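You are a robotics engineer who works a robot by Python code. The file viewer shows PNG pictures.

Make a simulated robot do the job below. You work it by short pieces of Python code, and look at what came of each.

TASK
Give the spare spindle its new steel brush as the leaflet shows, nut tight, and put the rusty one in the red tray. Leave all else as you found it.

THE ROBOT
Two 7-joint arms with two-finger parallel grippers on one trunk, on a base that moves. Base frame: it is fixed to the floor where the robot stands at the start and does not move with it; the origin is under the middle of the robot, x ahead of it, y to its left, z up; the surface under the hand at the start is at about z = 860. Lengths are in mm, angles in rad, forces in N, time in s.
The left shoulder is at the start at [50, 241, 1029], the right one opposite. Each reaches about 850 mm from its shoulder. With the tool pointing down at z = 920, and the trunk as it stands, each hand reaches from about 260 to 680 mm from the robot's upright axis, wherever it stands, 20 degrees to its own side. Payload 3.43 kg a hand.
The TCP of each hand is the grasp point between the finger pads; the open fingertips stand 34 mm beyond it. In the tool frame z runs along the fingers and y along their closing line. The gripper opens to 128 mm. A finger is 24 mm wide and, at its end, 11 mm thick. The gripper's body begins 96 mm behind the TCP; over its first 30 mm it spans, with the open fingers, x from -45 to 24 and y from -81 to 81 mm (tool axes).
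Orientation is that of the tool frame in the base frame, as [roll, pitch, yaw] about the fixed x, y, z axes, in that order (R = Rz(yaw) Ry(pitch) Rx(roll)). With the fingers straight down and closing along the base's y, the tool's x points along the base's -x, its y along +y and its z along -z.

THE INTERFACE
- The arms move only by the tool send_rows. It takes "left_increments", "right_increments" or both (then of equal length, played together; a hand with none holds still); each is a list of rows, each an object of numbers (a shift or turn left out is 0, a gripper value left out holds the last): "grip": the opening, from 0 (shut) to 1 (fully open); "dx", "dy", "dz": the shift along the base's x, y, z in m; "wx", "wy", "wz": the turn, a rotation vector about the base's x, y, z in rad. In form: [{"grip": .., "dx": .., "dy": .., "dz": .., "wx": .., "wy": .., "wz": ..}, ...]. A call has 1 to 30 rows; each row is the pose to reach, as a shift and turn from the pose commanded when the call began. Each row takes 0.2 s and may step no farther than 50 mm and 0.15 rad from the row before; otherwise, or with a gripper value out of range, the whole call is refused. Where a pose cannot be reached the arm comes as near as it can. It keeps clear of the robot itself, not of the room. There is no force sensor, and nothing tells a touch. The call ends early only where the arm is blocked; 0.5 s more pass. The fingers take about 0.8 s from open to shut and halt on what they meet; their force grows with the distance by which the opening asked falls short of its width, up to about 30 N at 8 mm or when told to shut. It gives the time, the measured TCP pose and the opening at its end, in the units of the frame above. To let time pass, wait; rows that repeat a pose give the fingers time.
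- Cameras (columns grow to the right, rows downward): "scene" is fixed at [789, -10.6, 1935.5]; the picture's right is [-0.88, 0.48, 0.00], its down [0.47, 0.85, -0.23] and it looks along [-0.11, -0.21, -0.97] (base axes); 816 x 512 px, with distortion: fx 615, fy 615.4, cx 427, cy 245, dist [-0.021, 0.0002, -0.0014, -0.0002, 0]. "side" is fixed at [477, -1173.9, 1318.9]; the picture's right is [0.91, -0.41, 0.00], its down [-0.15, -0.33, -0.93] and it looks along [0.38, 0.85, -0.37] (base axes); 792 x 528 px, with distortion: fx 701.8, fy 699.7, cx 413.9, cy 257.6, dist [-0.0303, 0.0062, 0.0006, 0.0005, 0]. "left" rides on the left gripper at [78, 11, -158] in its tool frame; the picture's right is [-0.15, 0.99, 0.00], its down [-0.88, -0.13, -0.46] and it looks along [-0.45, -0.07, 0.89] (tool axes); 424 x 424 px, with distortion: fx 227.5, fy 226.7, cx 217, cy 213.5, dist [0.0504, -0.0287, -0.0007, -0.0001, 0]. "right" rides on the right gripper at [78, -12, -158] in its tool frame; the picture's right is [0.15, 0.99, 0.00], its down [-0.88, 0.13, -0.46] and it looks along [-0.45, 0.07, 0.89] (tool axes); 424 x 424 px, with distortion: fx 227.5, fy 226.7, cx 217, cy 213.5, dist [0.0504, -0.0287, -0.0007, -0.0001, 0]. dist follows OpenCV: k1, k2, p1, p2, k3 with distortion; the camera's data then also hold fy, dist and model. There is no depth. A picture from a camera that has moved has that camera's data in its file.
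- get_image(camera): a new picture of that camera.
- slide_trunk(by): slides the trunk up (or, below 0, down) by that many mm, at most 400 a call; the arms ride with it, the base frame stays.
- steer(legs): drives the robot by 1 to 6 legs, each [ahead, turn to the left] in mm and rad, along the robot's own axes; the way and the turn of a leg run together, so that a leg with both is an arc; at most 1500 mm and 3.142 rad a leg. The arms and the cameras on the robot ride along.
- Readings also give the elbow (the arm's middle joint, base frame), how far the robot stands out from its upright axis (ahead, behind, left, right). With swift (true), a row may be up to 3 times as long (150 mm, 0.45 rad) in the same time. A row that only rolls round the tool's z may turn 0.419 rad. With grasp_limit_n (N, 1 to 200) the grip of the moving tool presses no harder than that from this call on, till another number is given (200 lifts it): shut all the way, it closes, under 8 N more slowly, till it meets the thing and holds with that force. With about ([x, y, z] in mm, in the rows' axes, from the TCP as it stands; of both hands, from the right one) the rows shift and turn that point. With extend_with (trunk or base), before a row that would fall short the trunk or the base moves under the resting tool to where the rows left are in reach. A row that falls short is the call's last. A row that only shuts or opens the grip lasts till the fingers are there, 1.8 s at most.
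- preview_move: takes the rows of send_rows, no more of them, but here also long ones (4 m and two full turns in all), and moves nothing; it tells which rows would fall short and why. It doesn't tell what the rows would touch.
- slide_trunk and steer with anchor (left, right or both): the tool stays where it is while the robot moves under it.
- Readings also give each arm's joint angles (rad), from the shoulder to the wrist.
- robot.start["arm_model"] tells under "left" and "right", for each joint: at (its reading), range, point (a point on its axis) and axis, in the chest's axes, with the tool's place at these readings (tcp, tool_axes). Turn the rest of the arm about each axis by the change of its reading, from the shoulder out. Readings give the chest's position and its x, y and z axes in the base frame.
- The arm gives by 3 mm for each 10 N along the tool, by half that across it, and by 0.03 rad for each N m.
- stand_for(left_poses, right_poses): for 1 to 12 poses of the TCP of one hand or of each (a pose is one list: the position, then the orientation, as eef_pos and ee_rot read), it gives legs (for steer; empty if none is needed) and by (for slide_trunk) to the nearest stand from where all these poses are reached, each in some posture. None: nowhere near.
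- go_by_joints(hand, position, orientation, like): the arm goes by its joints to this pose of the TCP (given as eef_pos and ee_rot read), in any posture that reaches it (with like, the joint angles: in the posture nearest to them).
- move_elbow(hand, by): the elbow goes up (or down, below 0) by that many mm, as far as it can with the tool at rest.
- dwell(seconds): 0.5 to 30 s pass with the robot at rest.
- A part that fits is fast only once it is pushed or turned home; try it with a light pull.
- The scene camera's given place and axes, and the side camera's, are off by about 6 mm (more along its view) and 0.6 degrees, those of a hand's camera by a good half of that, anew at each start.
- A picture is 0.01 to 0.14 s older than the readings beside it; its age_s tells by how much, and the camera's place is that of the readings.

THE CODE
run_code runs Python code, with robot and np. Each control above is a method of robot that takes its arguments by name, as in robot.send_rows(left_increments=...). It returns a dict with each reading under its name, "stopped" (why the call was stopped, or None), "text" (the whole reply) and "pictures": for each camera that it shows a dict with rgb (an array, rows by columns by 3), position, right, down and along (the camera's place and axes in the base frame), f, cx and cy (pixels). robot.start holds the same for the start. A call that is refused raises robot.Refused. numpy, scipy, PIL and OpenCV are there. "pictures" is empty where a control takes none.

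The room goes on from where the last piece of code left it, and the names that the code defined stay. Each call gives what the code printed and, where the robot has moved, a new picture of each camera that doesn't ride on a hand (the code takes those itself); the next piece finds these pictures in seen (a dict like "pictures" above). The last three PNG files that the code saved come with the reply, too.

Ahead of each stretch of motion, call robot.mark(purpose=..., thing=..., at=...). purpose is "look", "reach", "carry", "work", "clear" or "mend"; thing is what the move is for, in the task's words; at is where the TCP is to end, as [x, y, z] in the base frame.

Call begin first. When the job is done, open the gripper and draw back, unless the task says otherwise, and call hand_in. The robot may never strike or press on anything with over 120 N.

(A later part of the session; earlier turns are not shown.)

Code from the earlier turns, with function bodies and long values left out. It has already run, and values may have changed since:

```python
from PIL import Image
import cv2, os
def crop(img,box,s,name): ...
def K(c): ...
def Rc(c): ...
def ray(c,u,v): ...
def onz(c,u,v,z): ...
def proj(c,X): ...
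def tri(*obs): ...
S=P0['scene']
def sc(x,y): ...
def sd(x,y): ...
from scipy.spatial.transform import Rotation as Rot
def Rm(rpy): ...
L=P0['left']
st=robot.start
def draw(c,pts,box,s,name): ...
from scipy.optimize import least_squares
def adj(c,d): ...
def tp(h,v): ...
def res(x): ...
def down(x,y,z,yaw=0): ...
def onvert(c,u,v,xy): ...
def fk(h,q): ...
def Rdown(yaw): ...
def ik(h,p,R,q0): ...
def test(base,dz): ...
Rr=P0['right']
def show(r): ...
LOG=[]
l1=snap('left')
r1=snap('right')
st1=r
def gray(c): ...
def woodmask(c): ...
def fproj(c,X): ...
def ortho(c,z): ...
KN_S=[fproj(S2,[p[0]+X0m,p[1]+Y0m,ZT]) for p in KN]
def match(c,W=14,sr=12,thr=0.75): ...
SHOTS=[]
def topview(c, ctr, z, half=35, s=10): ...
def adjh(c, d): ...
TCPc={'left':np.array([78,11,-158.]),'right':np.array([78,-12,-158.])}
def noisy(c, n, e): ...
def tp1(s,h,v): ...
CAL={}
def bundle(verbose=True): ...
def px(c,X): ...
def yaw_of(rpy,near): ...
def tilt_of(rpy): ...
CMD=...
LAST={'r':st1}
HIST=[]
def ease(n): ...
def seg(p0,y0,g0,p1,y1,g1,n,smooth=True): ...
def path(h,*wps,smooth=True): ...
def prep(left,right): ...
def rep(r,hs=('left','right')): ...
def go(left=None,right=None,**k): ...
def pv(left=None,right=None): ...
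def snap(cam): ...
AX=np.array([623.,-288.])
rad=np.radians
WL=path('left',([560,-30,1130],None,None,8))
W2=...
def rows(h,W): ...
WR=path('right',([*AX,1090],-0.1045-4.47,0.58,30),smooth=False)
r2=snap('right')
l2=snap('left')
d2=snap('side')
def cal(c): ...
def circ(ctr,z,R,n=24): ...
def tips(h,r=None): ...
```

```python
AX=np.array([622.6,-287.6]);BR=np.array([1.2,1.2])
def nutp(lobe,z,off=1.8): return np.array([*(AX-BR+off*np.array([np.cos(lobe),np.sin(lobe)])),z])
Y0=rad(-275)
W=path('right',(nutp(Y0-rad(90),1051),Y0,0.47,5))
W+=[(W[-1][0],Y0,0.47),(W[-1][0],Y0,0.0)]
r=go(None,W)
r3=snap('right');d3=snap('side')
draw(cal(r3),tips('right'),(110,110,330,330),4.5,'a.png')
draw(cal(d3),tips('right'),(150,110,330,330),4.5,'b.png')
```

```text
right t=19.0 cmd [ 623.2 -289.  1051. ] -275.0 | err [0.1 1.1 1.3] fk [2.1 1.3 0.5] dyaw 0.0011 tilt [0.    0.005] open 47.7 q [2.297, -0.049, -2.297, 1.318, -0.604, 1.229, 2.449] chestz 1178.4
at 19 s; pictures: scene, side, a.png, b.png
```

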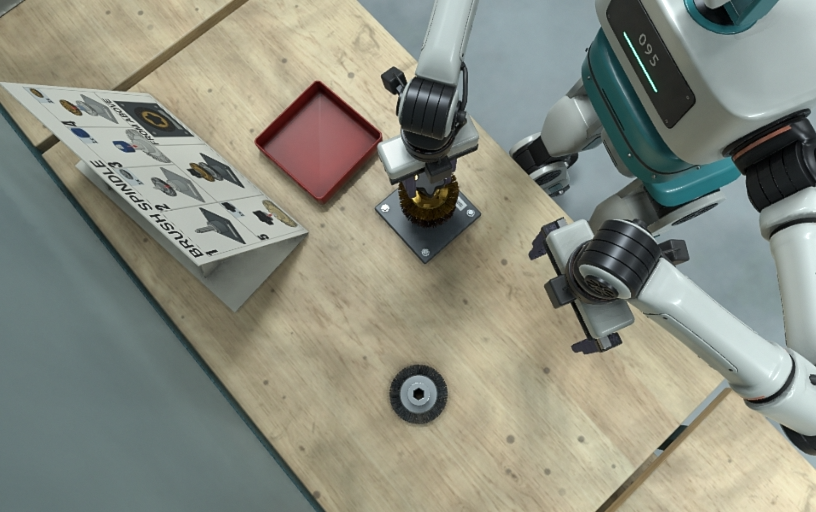

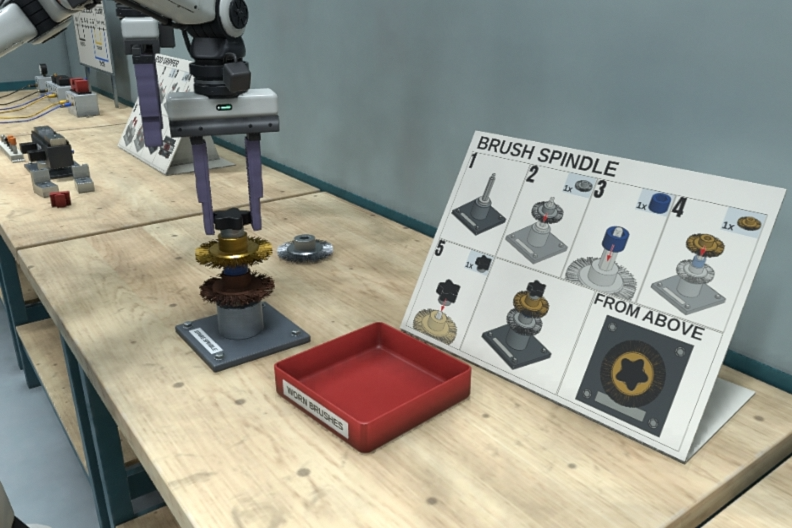

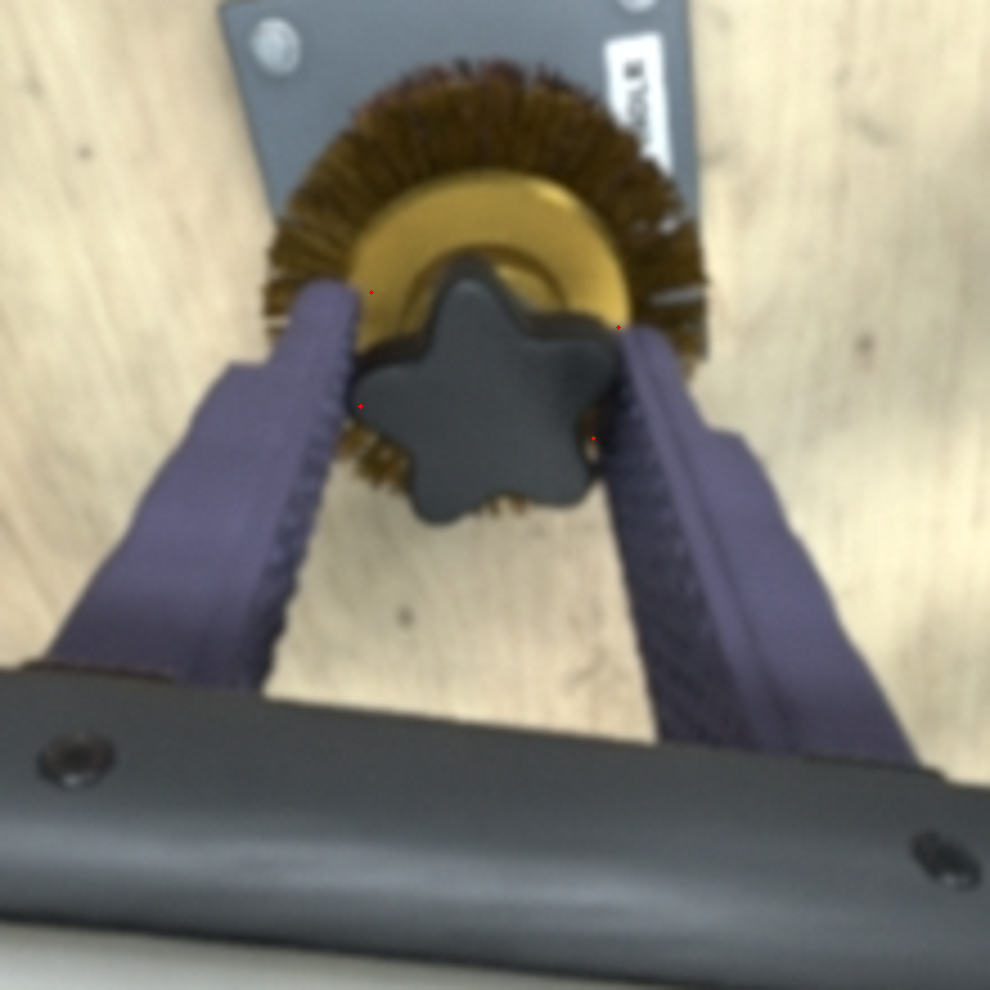

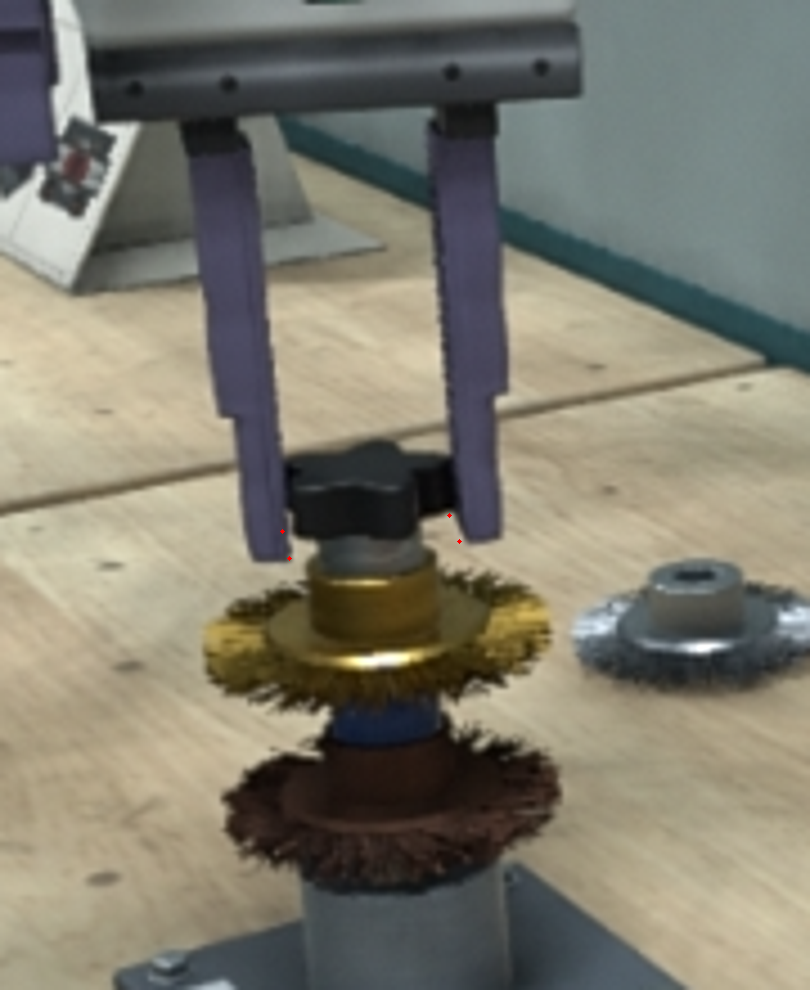

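```python
def knotsXYZ():
    cS=adj(S,CAL['S']);return np.array([onz(cS,*uv,CAL['z']) for uv in KN_S])
def locate(c,pr=(1.5,.004)):
    """true hand pose from the bench's knots; gives the calibrated camera and the TCP"""
    n=c['name'];m=match(cal(c));X=knotsXYZ()[[k[0] for k in m]];uv=np.array([k[1] for k in m])
    f=lambda e:np.r_[e[:3]/pr[0],e[3:]/pr[1],((fproj(adjh(noisy(c,n,e),CAL['H'][n]),X)-uv)/.25).ravel()]
    o=least_squares(f,np.zeros(6),x_scale=[1,1,1,.002,.002,.002],loss='soft_l1');e=o.x
    c['cal']=adjh(noisy(c,n,e),CAL['H'][n]);c['P']=c['tcp']+e[:3];c['R']=Rot.from_rotvec(e[3:]).as_matrix()@Rm(c['rot']);c['m']=m
    y=np.arctan2(-c['R'][0,1],c['R'][1,1]);dy=(y-c['cmd'][1]+np.pi)%(2*np.pi)-np.pi
    print(n,'knots',len(m),'rms',np.sqrt((o.fun**2).mean()).round(2),'TCP',c['P'].round(1),'minus cmd',(c['P']-c['cmd'][0]).round(1),'dyaw',round(dy,4),'tilt',np.array([c['R'][1,2],-c['R'][0,2]]).round(3));return c['cal']
def toolcam(c):
    """the calibrated camera in its own tool frame"""
    cc=adjh(c,CAL['H'][c['name']]);R=Rm(c['rot']);c2=dict(cc);c2['position']=R.T@(cc['position']-c['tcp']);c2['right'],c2['down'],c2['along']=Rc(cc)@R;return c2
def toolview(c,z,half=35,s=10,grid=True):
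    # tool x up, tool y right; plane at tool z
    a=(np.arange(2*half*s)+.5)/s-half;X,Y=np.meshgrid(-a,a,indexing='ij')
    uv=fproj(toolcam(c),np.stack([X,Y,np.full(X.shape,z)],-1)).astype(np.float32)
    im=cv2.remap(np.asarray(c['rgb']).astype(np.uint8),uv[...,0],uv[...,1],cv2.INTER_CUBIC)
    if grid: cv2.drawMarker(im,(half*s,half*s),(255,0,0),cv2.MARKER_CROSS,14,1)
    return im
locate(r2);locate(r3);locate(l2)
Image.fromarray(np.hstack([toolview(r3,12.5),toolview(r3,34)])).save('a.png')
```

```text
right knots 27 rms 0.59 TCP [ 624.4 -286.9 1089.9] minus cmd [ 1.4  1.1 -0.1] dyaw -0.0039 tilt [0.002 0.004]
right knots 22 rms 0.84 TCP [ 622.8 -287.6 1052.4] minus cmd [-0.4  1.3  1.4] dyaw 0.0024 tilt [-0.001  0.004]
left knots 25 rms 0.41 TCP [ 558.1  -31.2 1130.6] minus cmd [-1.9 -1.2  0.6] dyaw 0.0004 tilt [-0.001  0.001]
at 19 s; pictures: a.png
```

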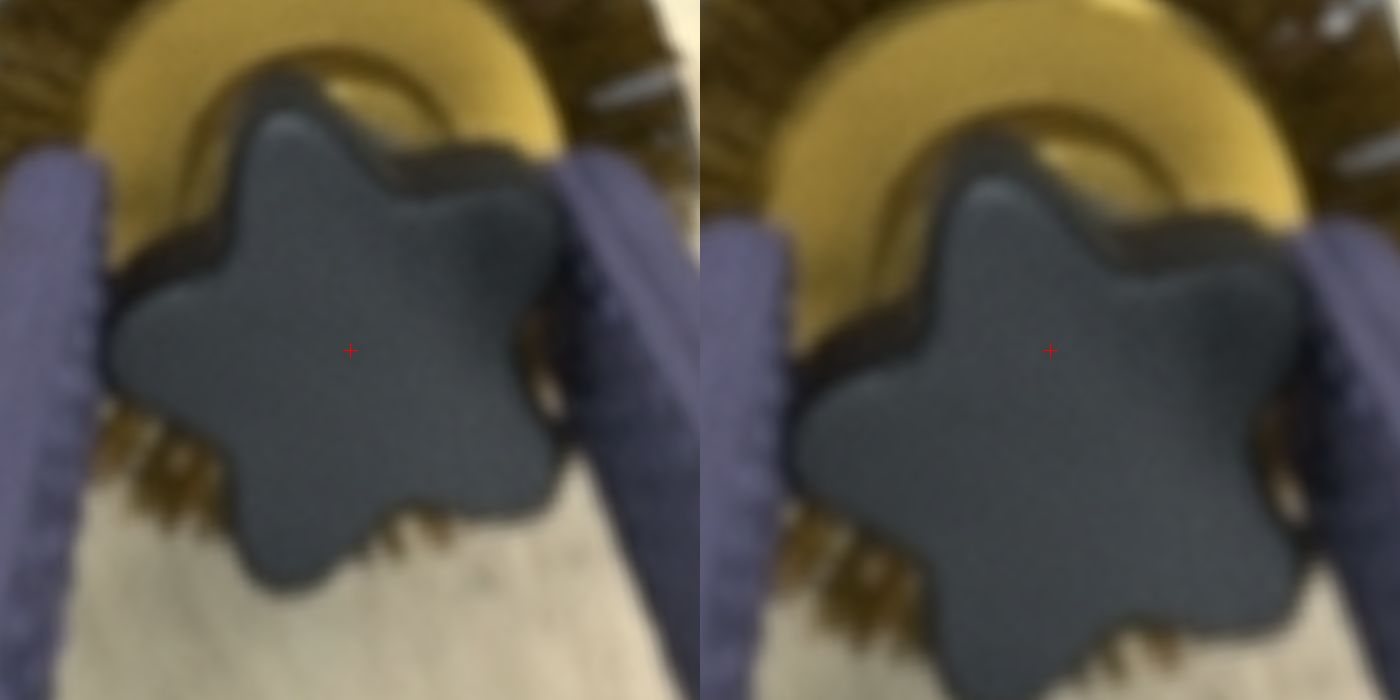

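```python
robot.mark(purpose='work',thing='nut (unscrew)',at=[622.7,-287.6,1056])
PA=np.array([621.6,-288.8])
W=[([*PA,1051.5],Y0+a,0.0) for a in (0.05,0.15,0.29,0.43,0.57,0.7)]
r=go(None,W)
r4=snap('right');d4=snap('side');s4=snap('scene');locate(r4)
Image.fromarray(np.hstack([toolview(r3,12.5,60,6),toolview(r4,12.5,60,6)])).save('a.png')
def sidecmp(cs,box=(180,180,300,340),s=5,name='b.png'):
    Image.fromarray(np.hstack([np.array(Image.fromarray(np.asarray(c['rgb']).astype(np.uint8)).crop(box).resize((int((box[2]-box[0])*s),int((box[3]-box[1])*s)),Image.BICUBIC)) for c in cs])).save(name)
sidecmp([d3,d4])
```

```text
right t=20.6 cmd [ 621.6 -288.8 1051.5] -234.9 | err [3.3 2.5 0.6] fk [3.  2.8 0.4] dyaw -0.0009 tilt [-0.002  0.002] open 47.7 q [2.22, 0.009, -2.166, 1.318, -0.759, 1.293, 1.836] chestz 1178.7
right knots 22 rms 1.03 TCP [ 624.7 -286.3 1051.9] minus cmd [3.1 2.5 0.4] dyaw -0.0205 tilt [-0.002  0.001]
at 21 s; pictures: scene, side, a.png, b.png
```

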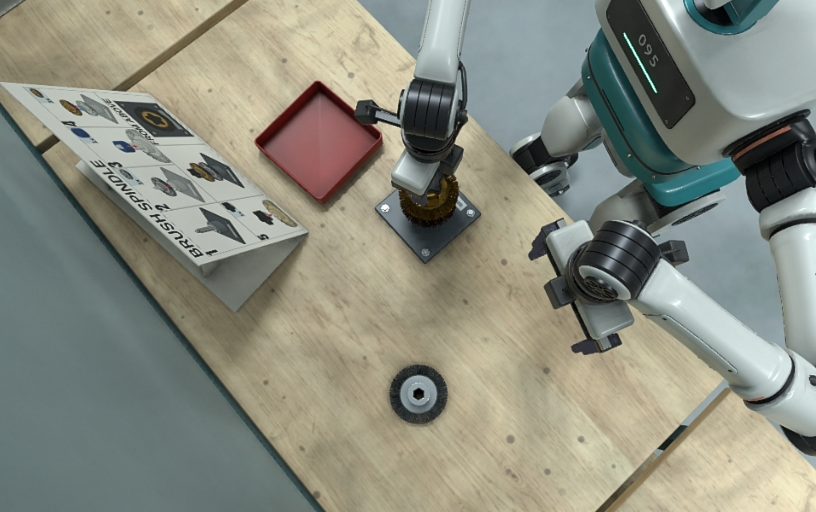

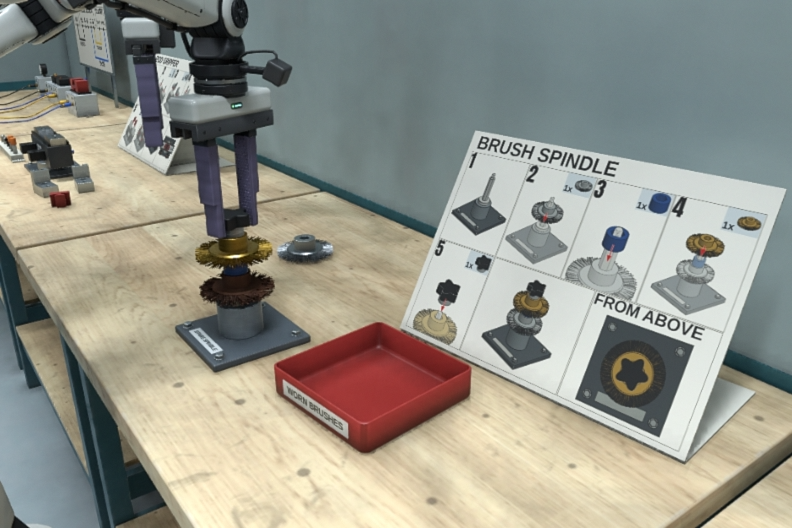

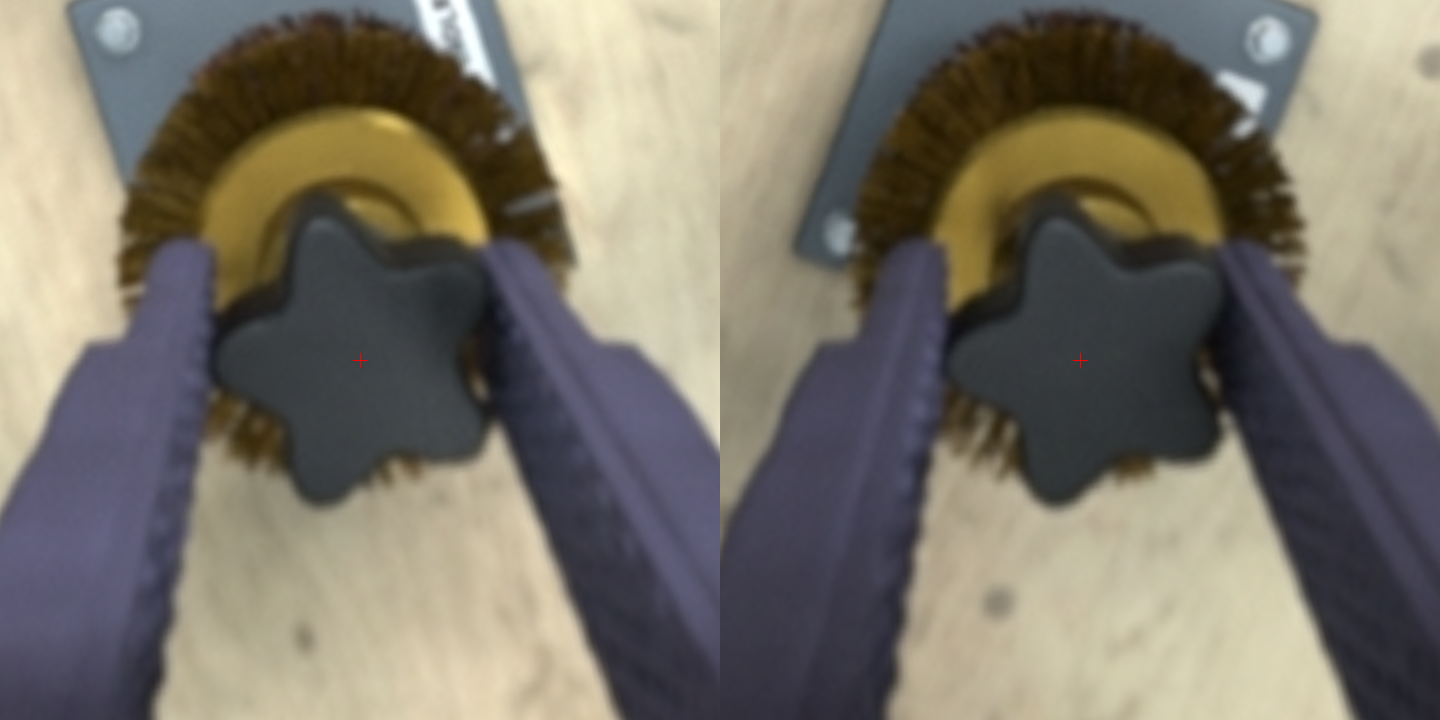

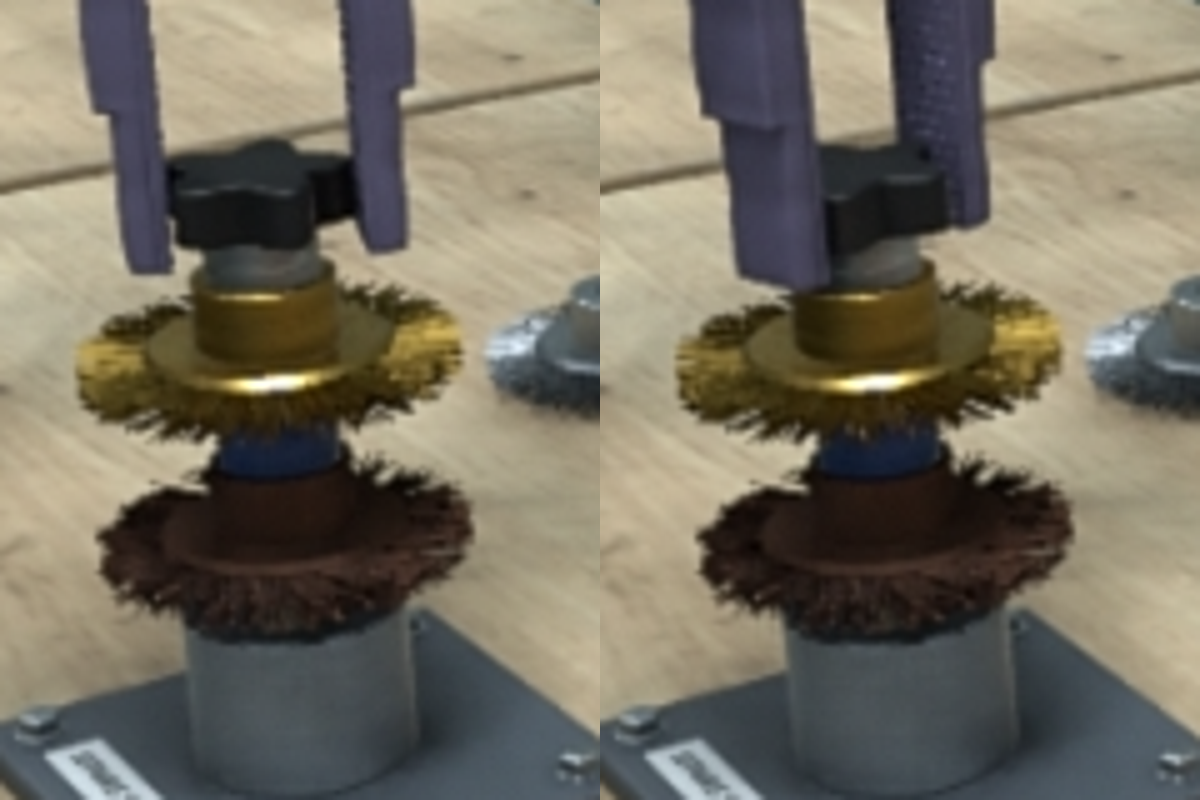

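```python
print(LAST['r']['text'])
r4b=snap('right');print(r4['age_s'],r4b['age_s'],r4['position'],r4b['position']);locate(r4b)
sidecmp([r3,r4,r4b],(100,140,340,330),2.4,'a.png')
for t,hh in HIST: print(t,hh['right'])
```

```text
time_s: 20.6
left_eef_pos: [558.9, -30.2, 1129.9]
left_ee_rot: [-3.14, 0.0, 3.042]
left_opening: 128.3
left_joint angles: [2.105, 0.976, -1.599, 1.909, -1.138, 1.854, -2.147]
left_elbow: [417.3, 216.5, 1273.0]
right_eef_pos: [624.9, -286.3, 1052.1]
right_ee_rot: [3.139, -0.001, -0.959]
right_opening: 47.7
right_joint angles: [2.22, 0.009, -2.166, 1.318, -0.759, 1.293, 1.836]
right_elbow: [427.0, -504.7, 1357.7]
right joints allow a turn about the tool's z of: [1.396, -5.061]
trunk travel left (down, up): [-350.0, 51.0]
robot x, y, heading: [150.3, -248.1, -0.102]
stands out: [560.0, 280.0, 549.0, 302.0]
chest position: [149.7, -244.4, 1178.7]
chest axes: [[0.9946, -0.1036, -0.0005], [0.1036, 0.9946, -0.0005], [0.0006, 0.0004, 1.0]]
0.132 0.132 [ 679.7 -342.9 1210.2] [ 679.7 -342.9 1210.2]
right knots 22 rms 1.03 TCP [ 624.7 -286.2 1051.9] minus cmd [3.1 2.6 0.4] dyaw -0.0205 tilt [-0.002  0.001]
16.7 (array([ 623., -288., 1090.]), np.float64(-4.5745), [624.4, -286.6, 1090.3], [3.139, 0.002, -1.437], 74.0)
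19.0 (array([ 623.19315046, -288.95688034, 1051.        ]), np.float64(-4.799655442984406), [623.3, -287.9, 1052.3], [3.137, 0.0, -1.657], 47.7)
20.6 (array([ 621.6, -288.8, 1051.5]), np.float64(-4.099655442984406), [624.9, -286.3, 1052.1], [3.139, -0.001, -0.959], 47.7)
at 21 s; pictures: a.png
```

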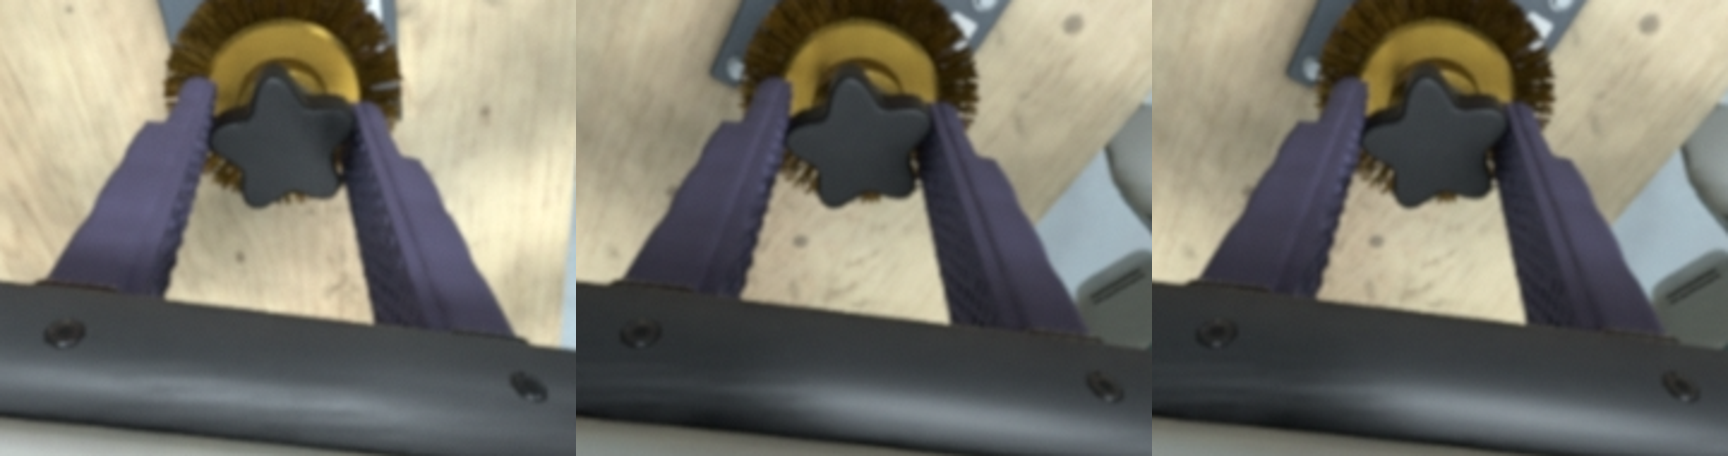

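```python
def ext(c,p,rpy):
    R=Rm(rpy);return R.T@(np.array(c['position'])-np.array(p)),Rc(c)@R
EX={}
for h,lst in dict(left=[(L,st['left_eef_pos'],st['left_ee_rot']),(l1,st1['left_eef_pos'],st1['left_ee_rot']),(l2,l2['tcp'],l2['rot'])],right=[(Rr,st['right_eef_pos'],st['right_ee_rot']),(r1,st1['right_eef_pos'],st1['right_ee_rot'])]+[(c,c['tcp'],c['rot']) for c in(r2,r3,r4)]).items():
    es=[ext(*a) for a in lst]
    for e in es: print(h,e[0].round(1),Rot.from_matrix(e[1]).as_rotvec().round(4))
    EX[h]=(TCPc[h],Rot.from_matrix([e[1] for e in es]).mean().as_matrix())
def camtcp(c):
    t,Q=EX[c['name']];R=Rc(c).T@Q;return np.array(c['position'])-R@t,R
for c in (l2,r2,r3,r4):
    p,R=camtcp(c);print(c['name'],(p-c['cmd'][0]).round(1),round((np.arctan2(-R[0,1],R[1,1])-c['cmd'][1]+np.pi)%(2*np.pi)-np.pi,4),np.array([R[1,2],-R[0,2]]).round(4))
```

```text
left [  79.2   11.1 -159.5] [ 0.3459  0.4053 -1.6838]
left [  78.9   11.  -159.3] [ 0.3497  0.404  -1.6822]
left [  77.2   12.2 -158.7] [ 0.3509  0.4057 -1.6819]
right [  79.1  -13.9 -157. ] [ 0.3895  0.3382 -1.3943]
right [  76.8  -11.1 -158.1] [ 0.3887  0.3354 -1.3934]
right [  77.1  -12.1 -159.1] [ 0.3897  0.3341 -1.3942]
right [  77.4  -14.  -157.5] [ 0.3899  0.3352 -1.3956]
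right [  78.   -11.9 -158.1] [ 0.3918  0.3357 -1.3952]
left [-0.4  0.5  1.1] 0.0016 [-0.0012 -0.0017]
right [1.2 2.  1.3] -0.0034 [0.0003 0.0034]
right [2.1 1.4 0.7] 0.0002 [-0.      0.0051]
right [3.  2.5 0.8] -0.0015 [-0.0022  0.0033]
at 21 s; pictures: none, as the robot has not moved
```

```python
def fixc(c):
    p,R=camtcp(c);c['tcp']=p;c['rot']=Rot.from_matrix(R).as_euler('xyz')
for c,n in((L,'left'),(Rr,'right'),(l1,'left'),(r1,'right')): c['name']=n;fixc(c)
for c in(l2,r2,r3,r4): fixc(c)
def snap(cam):
    r=robot.get_image(camera=cam);c=dict(r['pictures'][cam]);c['name']=cam
    if cam in CMD:
        s=LAST['r'];fixc(c);c['cmd']=(CMD[cam]['p'].copy(),CMD[cam]['yaw']);c['open']=s[cam+'_opening']
    LOG.append(c);return c
SHOTS.append(('right',r3,r3['m']));bundle(False)
for c in(l2,r2,r3,r4): locate(c,(1.5,.02))
Image.fromarray(np.hstack([toolview(r3,12.5),toolview(r4,12.5)])).save('a.png')
```

```text
left knots 25 rms 0.41 TCP [ 559.5  -30.  1131.4] minus cmd [-0.5 -0.   1.4] dyaw 0.0009 tilt [-0. -0.]
right knots 27 rms 0.62 TCP [ 624.4 -286.4 1090.8] minus cmd [1.4 1.6 0.8] dyaw -0.0036 tilt [0.001 0.005]
right knots 22 rms 0.84 TCP [ 624.9 -287.5 1051.6] minus cmd [1.7 1.5 0.6] dyaw 0.001 tilt [-0.     0.004]
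right knots 22 rms 0.79 TCP [ 624.9 -286.  1052.1] minus cmd [3.3 2.8 0.6] dyaw -0.0214 tilt [-0.003  0.004]
at 21 s; pictures: a.png
```

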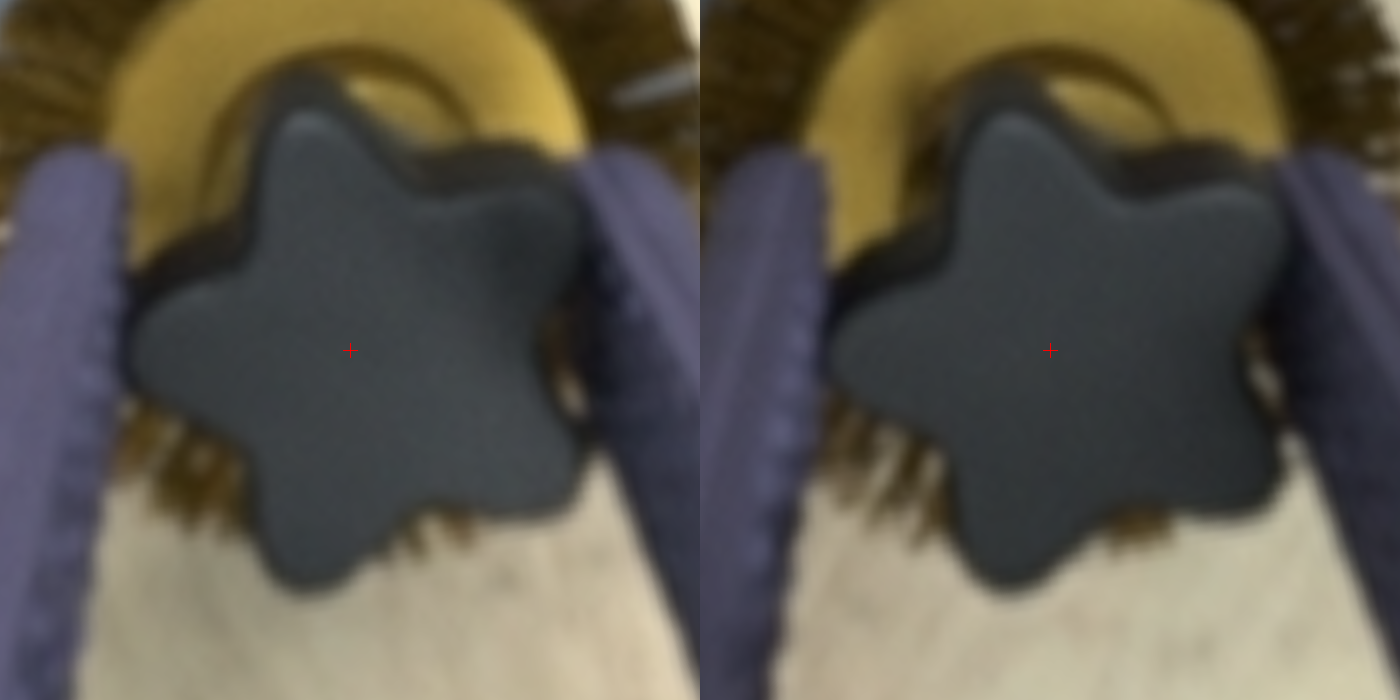

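```python
AX=np.array([622.3,-287.5]);BR=np.array([1.4,1.5]);OFF=2.2
def nutat(yaw,z): return nutp(yaw-rad(90),z,OFF)
def turn(y1,z1,step=0.3,g=0.0):
    c=CMD['right'];y0,z0=c['yaw'],c['p'][2];n=int(np.ceil(abs(y1-y0)/step))+2
    v=np.minimum(np.minimum(np.arange(n)*.5+.5,np.arange(n)[::-1]*.4+.15),1.0);u=np.cumsum(v)/v.sum()
    return [(nutat(y0+(y1-y0)*a,z0+(z1-z0)*a),y0+(y1-y0)*a,g) for a in u]
W=turn(rad(49),1054.5)
print(np.diff([w[1] for w in W]).round(2))
r=go(None,W,swift=True)
r5=snap('right');d5=snap('side');locate(r5,(1.5,.02))
Image.fromarray(np.hstack([toolview(r3,12.5),toolview(r5,12.5)])).save('a.png')
sidecmp([d3,d5])
```

```text
[0.29 0.29 0.29 0.29 0.29 0.29 0.29 0.29 0.29 0.29 0.29 0.29 0.29 0.29 0.29 0.27 0.16 0.04]
right t=24.6 cmd [ 622.6 -290.4 1054.5] 49.0 | err [ 0.6  1.6 -1.1] fk [ 0.8  1.8 -0.1] dyaw -0.0016 tilt [0.003 0.005] open 47.7 q [1.841, 0.141, -1.595, 1.328, -1.309, 1.646, -2.906] chestz 1180.0
right knots 22 rms 0.72 TCP [ 624.5 -288.2 1053.5] minus cmd [ 1.9  2.2 -1. ] dyaw -0.0243 tilt [0.    0.006]
at 25 s; pictures: scene, side, a.png, b.png
```

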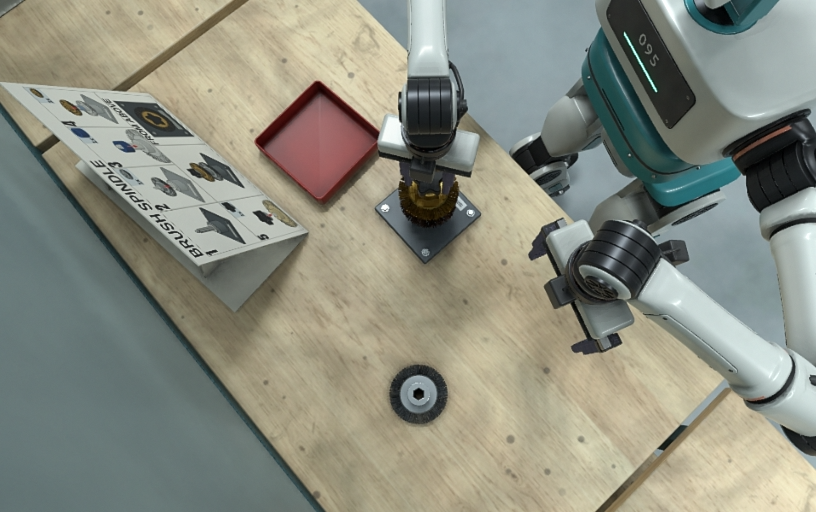

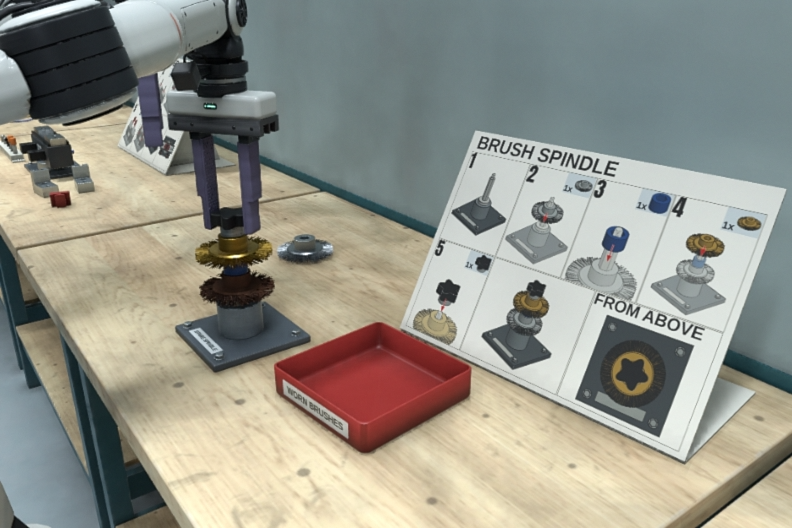

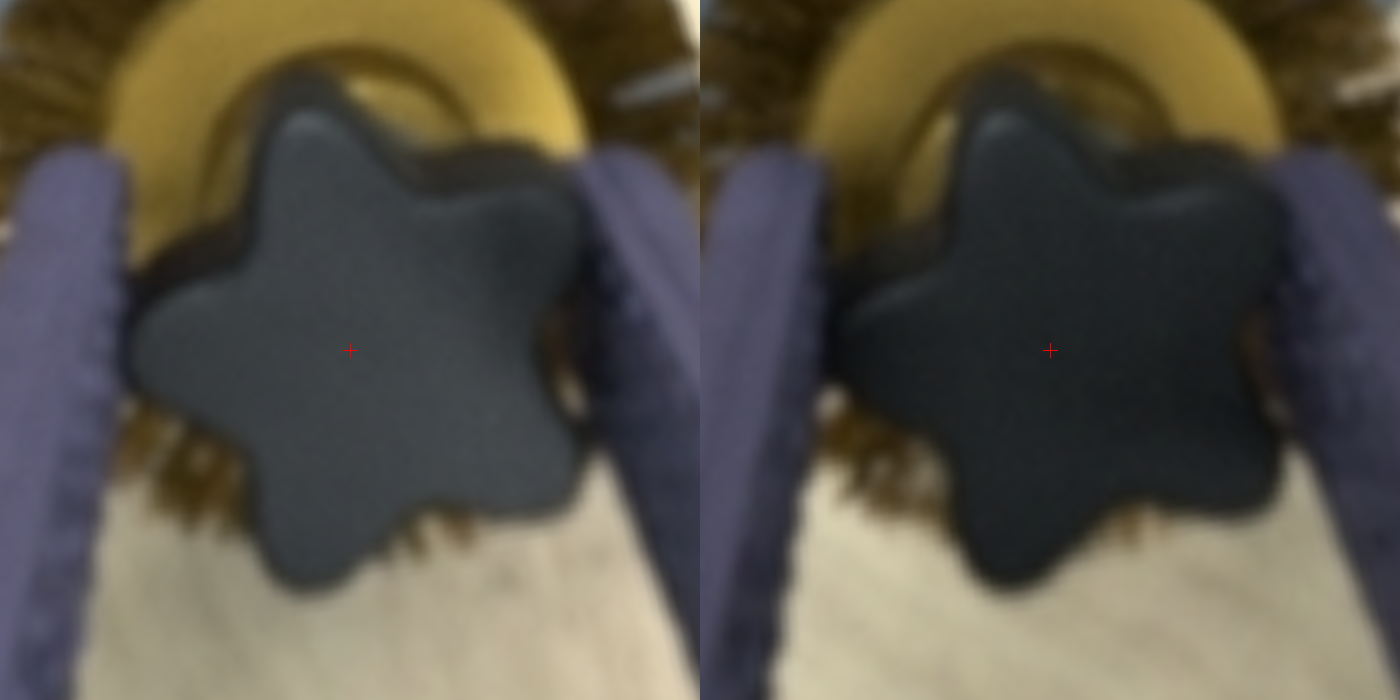

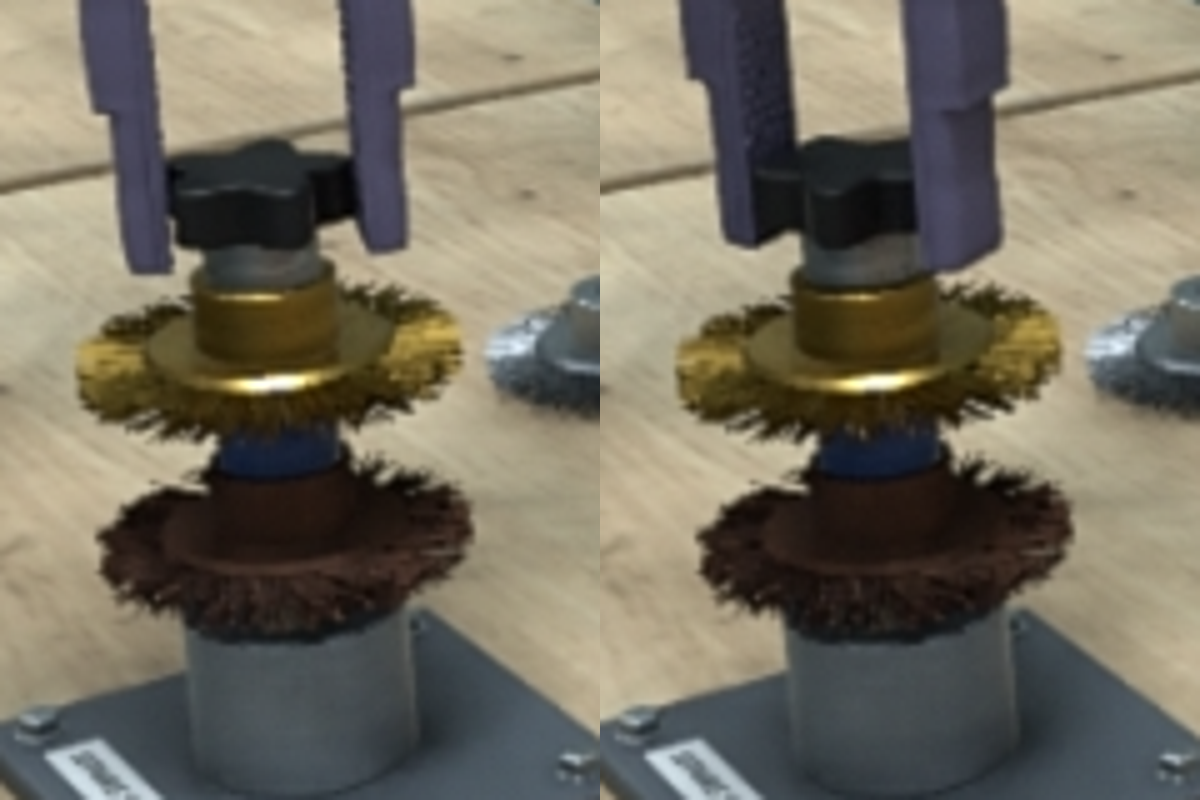

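```python
def roll(h,y1,g,p=None,step=0.41):
    c=CMD[h];n=int(np.ceil(abs(y1-c['yaw'])/step));p=c['p'] if p is None else p
    return [(p,c['yaw']+(y1-c['yaw'])*(i+1)/n,g) for i in range(n)]
def regrip(y1,z,side):
    global OFF
    OFF=0.7+1.5*side
    c=CMD['right'];p=nutat(y1,z)
    W=[(c['p'],c['yaw'],0.5),(p,c['yaw']+0.1*np.sign(y1-c['yaw']),0.5)]
    n=int(np.ceil(abs(y1-W[-1][1])/0.41));ys=np.linspace(W[-1][1],y1,n+1)[1:]
    W+=[(p,y,0.5) for y in ys]+[(p,y1,0.5),(p,y1,0.0)]
    return go(None,W)
NUT=324
r=regrip(Y0,1053,-1)
r6=snap('right');locate(r6,(1.5,.02))
r=go(None,turn(rad(49),1057.0),swift=True);NUT+=324
r7=snap('right');d7=snap('side');locate(r7,(1.5,.02))
Image.fromarray(np.hstack([toolview(r6,12.5),toolview(r7,12.5)])).save('a.png')
sidecmp([d5,d7])
```

```text
right t=29.6 cmd [ 620.1 -288.9 1053. ] -275.0 | err [1.3 1.4 0.7] fk [1.2 0.2 1.6] dyaw 0.0021 tilt [0.    0.002] open 47.7 q [2.286, -0.026, -2.258, 1.335, -0.648, 1.241, 2.48] chestz 1179.8
right knots 22 rms 0.63 TCP [ 621.7 -287.7 1053.7] minus cmd [1.6 1.2 0.7] dyaw 0.0025 tilt [-0.     0.003]
right t=34.2 cmd [ 620.3 -288.5 1057. ] 49.0 | err [ 1.2  2.4 -1.2] fk [ 0.6  1.5 -1.5] dyaw 0.0044 tilt [0.002 0.006] open 47.7 q [1.843, 0.14, -1.588, 1.332, -1.307, 1.655, -2.904] chestz 1178.5
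right knots 23 rms 0.65 TCP [ 622.  -286.7 1055.6] minus cmd [ 1.7  1.8 -1.4] dyaw -0.0041 tilt [-0.001  0.006]
at 34 s; pictures: scene, side, a.png, b.png
```

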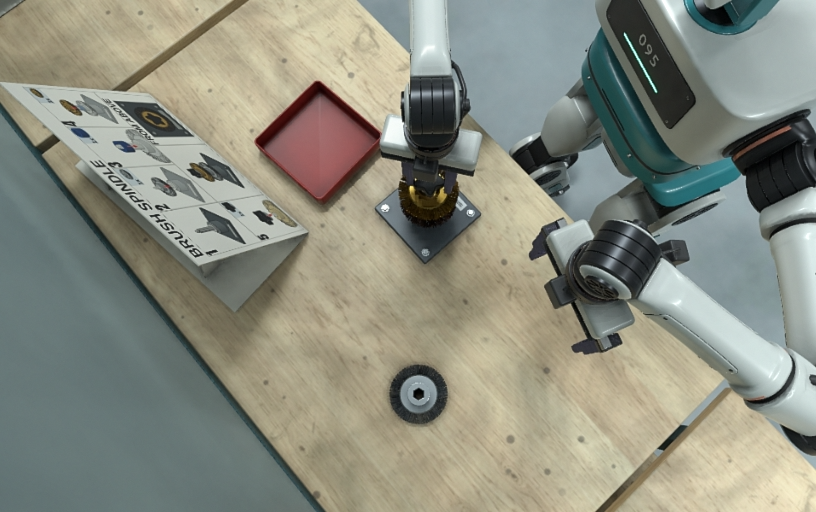

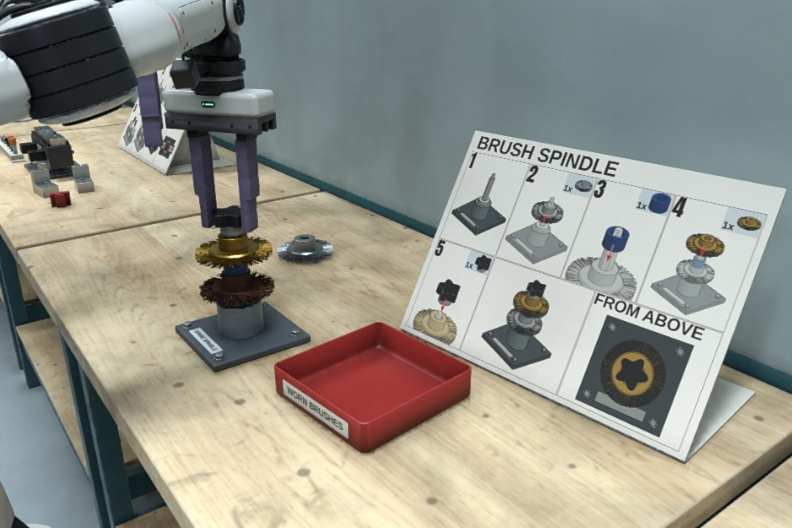

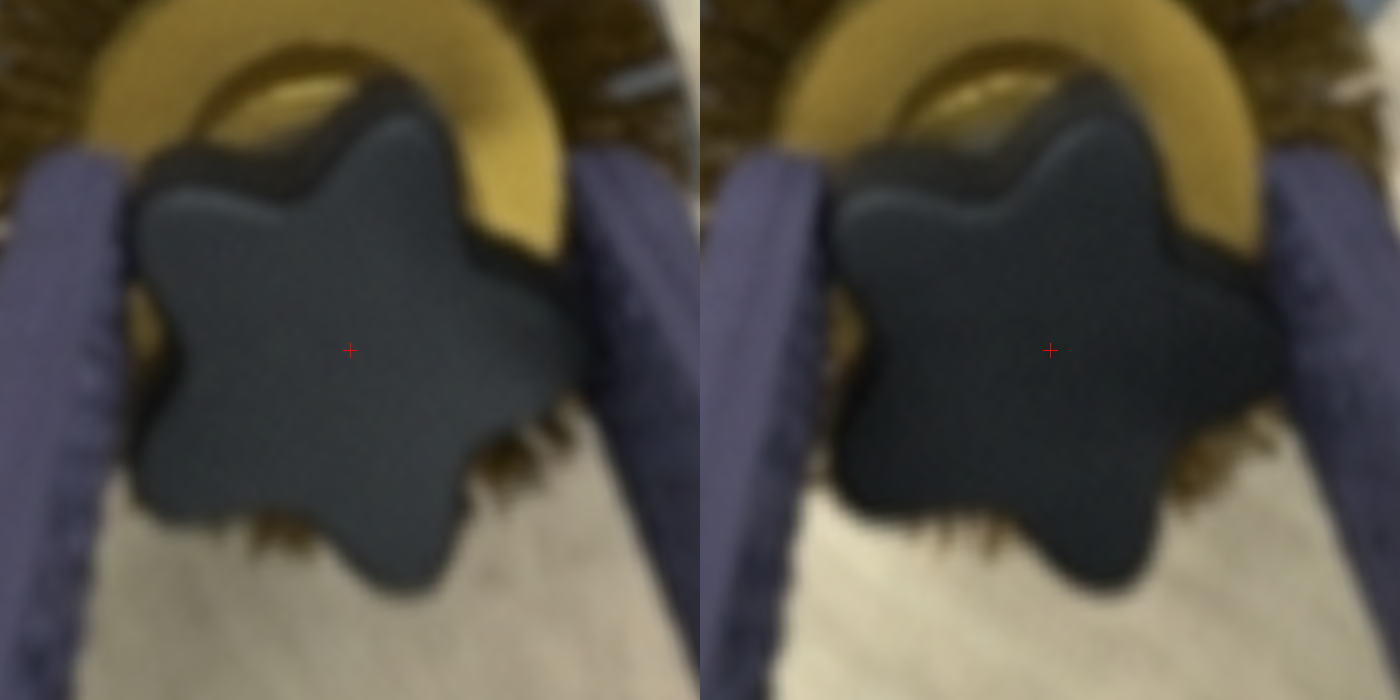

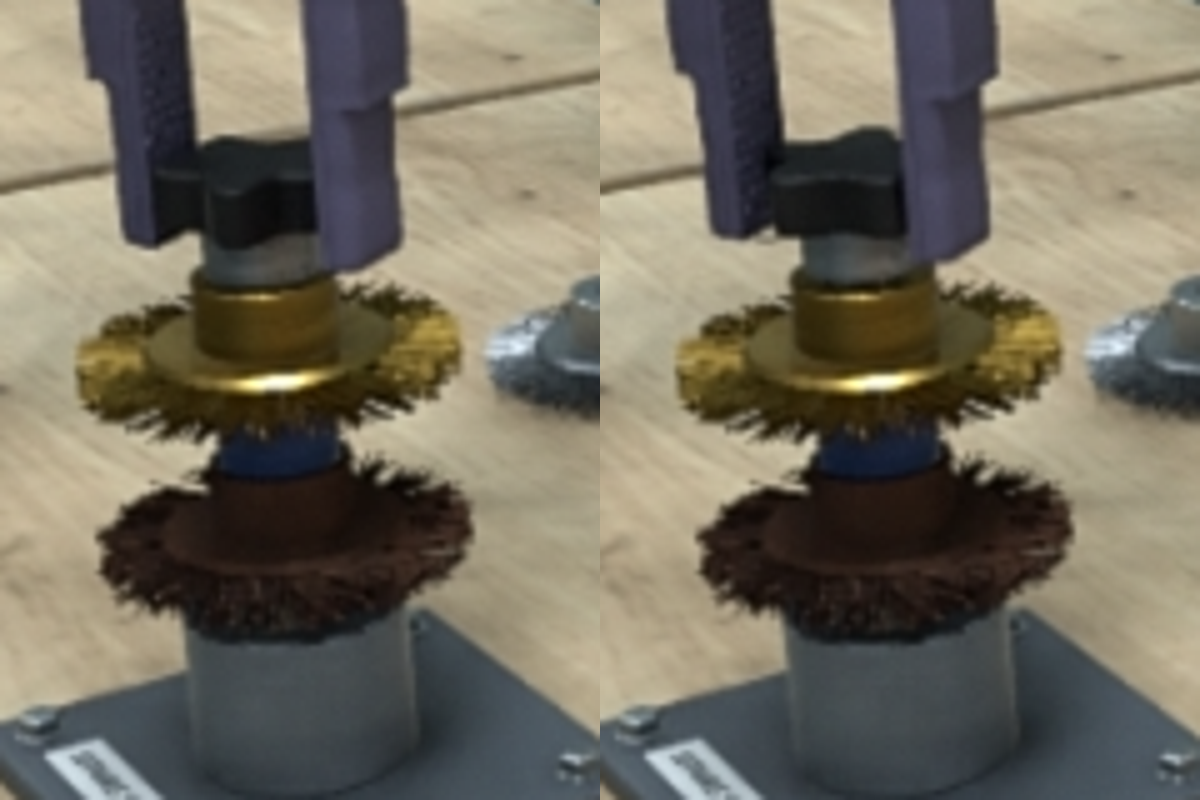

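```python
BR=np.array([1.5,1.4])
def regrip(y1,z,side):
    global OFF
    OFF=0.6+2.2*side
    c=CMD['right'];p=nutat(y1,z)
    W=[(c['p'],c['yaw'],0.5),(p,c['yaw']+0.14*np.sign(y1-c['yaw']),0.5)]
    n=int(np.ceil(abs(y1-W[-1][1])/0.41));ys=np.linspace(W[-1][1],y1,n+1)[1:]
    W+=[(p,y,0.5) for y in ys]+[(p,y1,0.5),(p,y1,0.0)]
    return go(None,W)
r=regrip(Y0,1055,1)
r8=snap('right');locate(r8,(1.5,.02))
r=go(None,turn(rad(49),1059.0),swift=True);NUT+=324
r9=snap('right');d9=snap('side');locate(r9,(1.5,.02))
Image.fromarray(np.hstack([toolview(r8,12.5),toolview(r9,12.5)])).save('a.png')
sidecmp([d7,d9])
```

```text
right t=39.3 cmd [ 623.6 -289.1 1055. ] -275.0 | err [1.8 0.3 0.2] fk [0.  0.6 0.3] dyaw -0.0019 tilt [ 0.002 -0.002] open 47.7 q [2.283, -0.021, -2.251, 1.326, -0.656, 1.248, 2.484] chestz 1177.6
right knots 22 rms 0.54 TCP [ 624.5 -288.6 1054.4] minus cmd [ 0.9  0.5 -0.6] dyaw -0.0027 tilt [ 0.001 -0.003]
right t=43.9 cmd [ 622.9 -290.7 1059. ] 49.0 | err [ 0.8  1.5 -2.9] fk [-0.4  2.  -1.6] dyaw 0.0094 tilt [-0.001  0.007] open 47.7 q [1.824, 0.14, -1.559, 1.323, -1.333, 1.679, -2.913] chestz 1179.3
right knots 23 rms 0.92 TCP [ 623.7 -289.1 1056.5] minus cmd [ 0.8  1.7 -2.5] dyaw 0.0023 tilt [-0.003  0.007]
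at 44 s; pictures: scene, side, a.png, b.png
```

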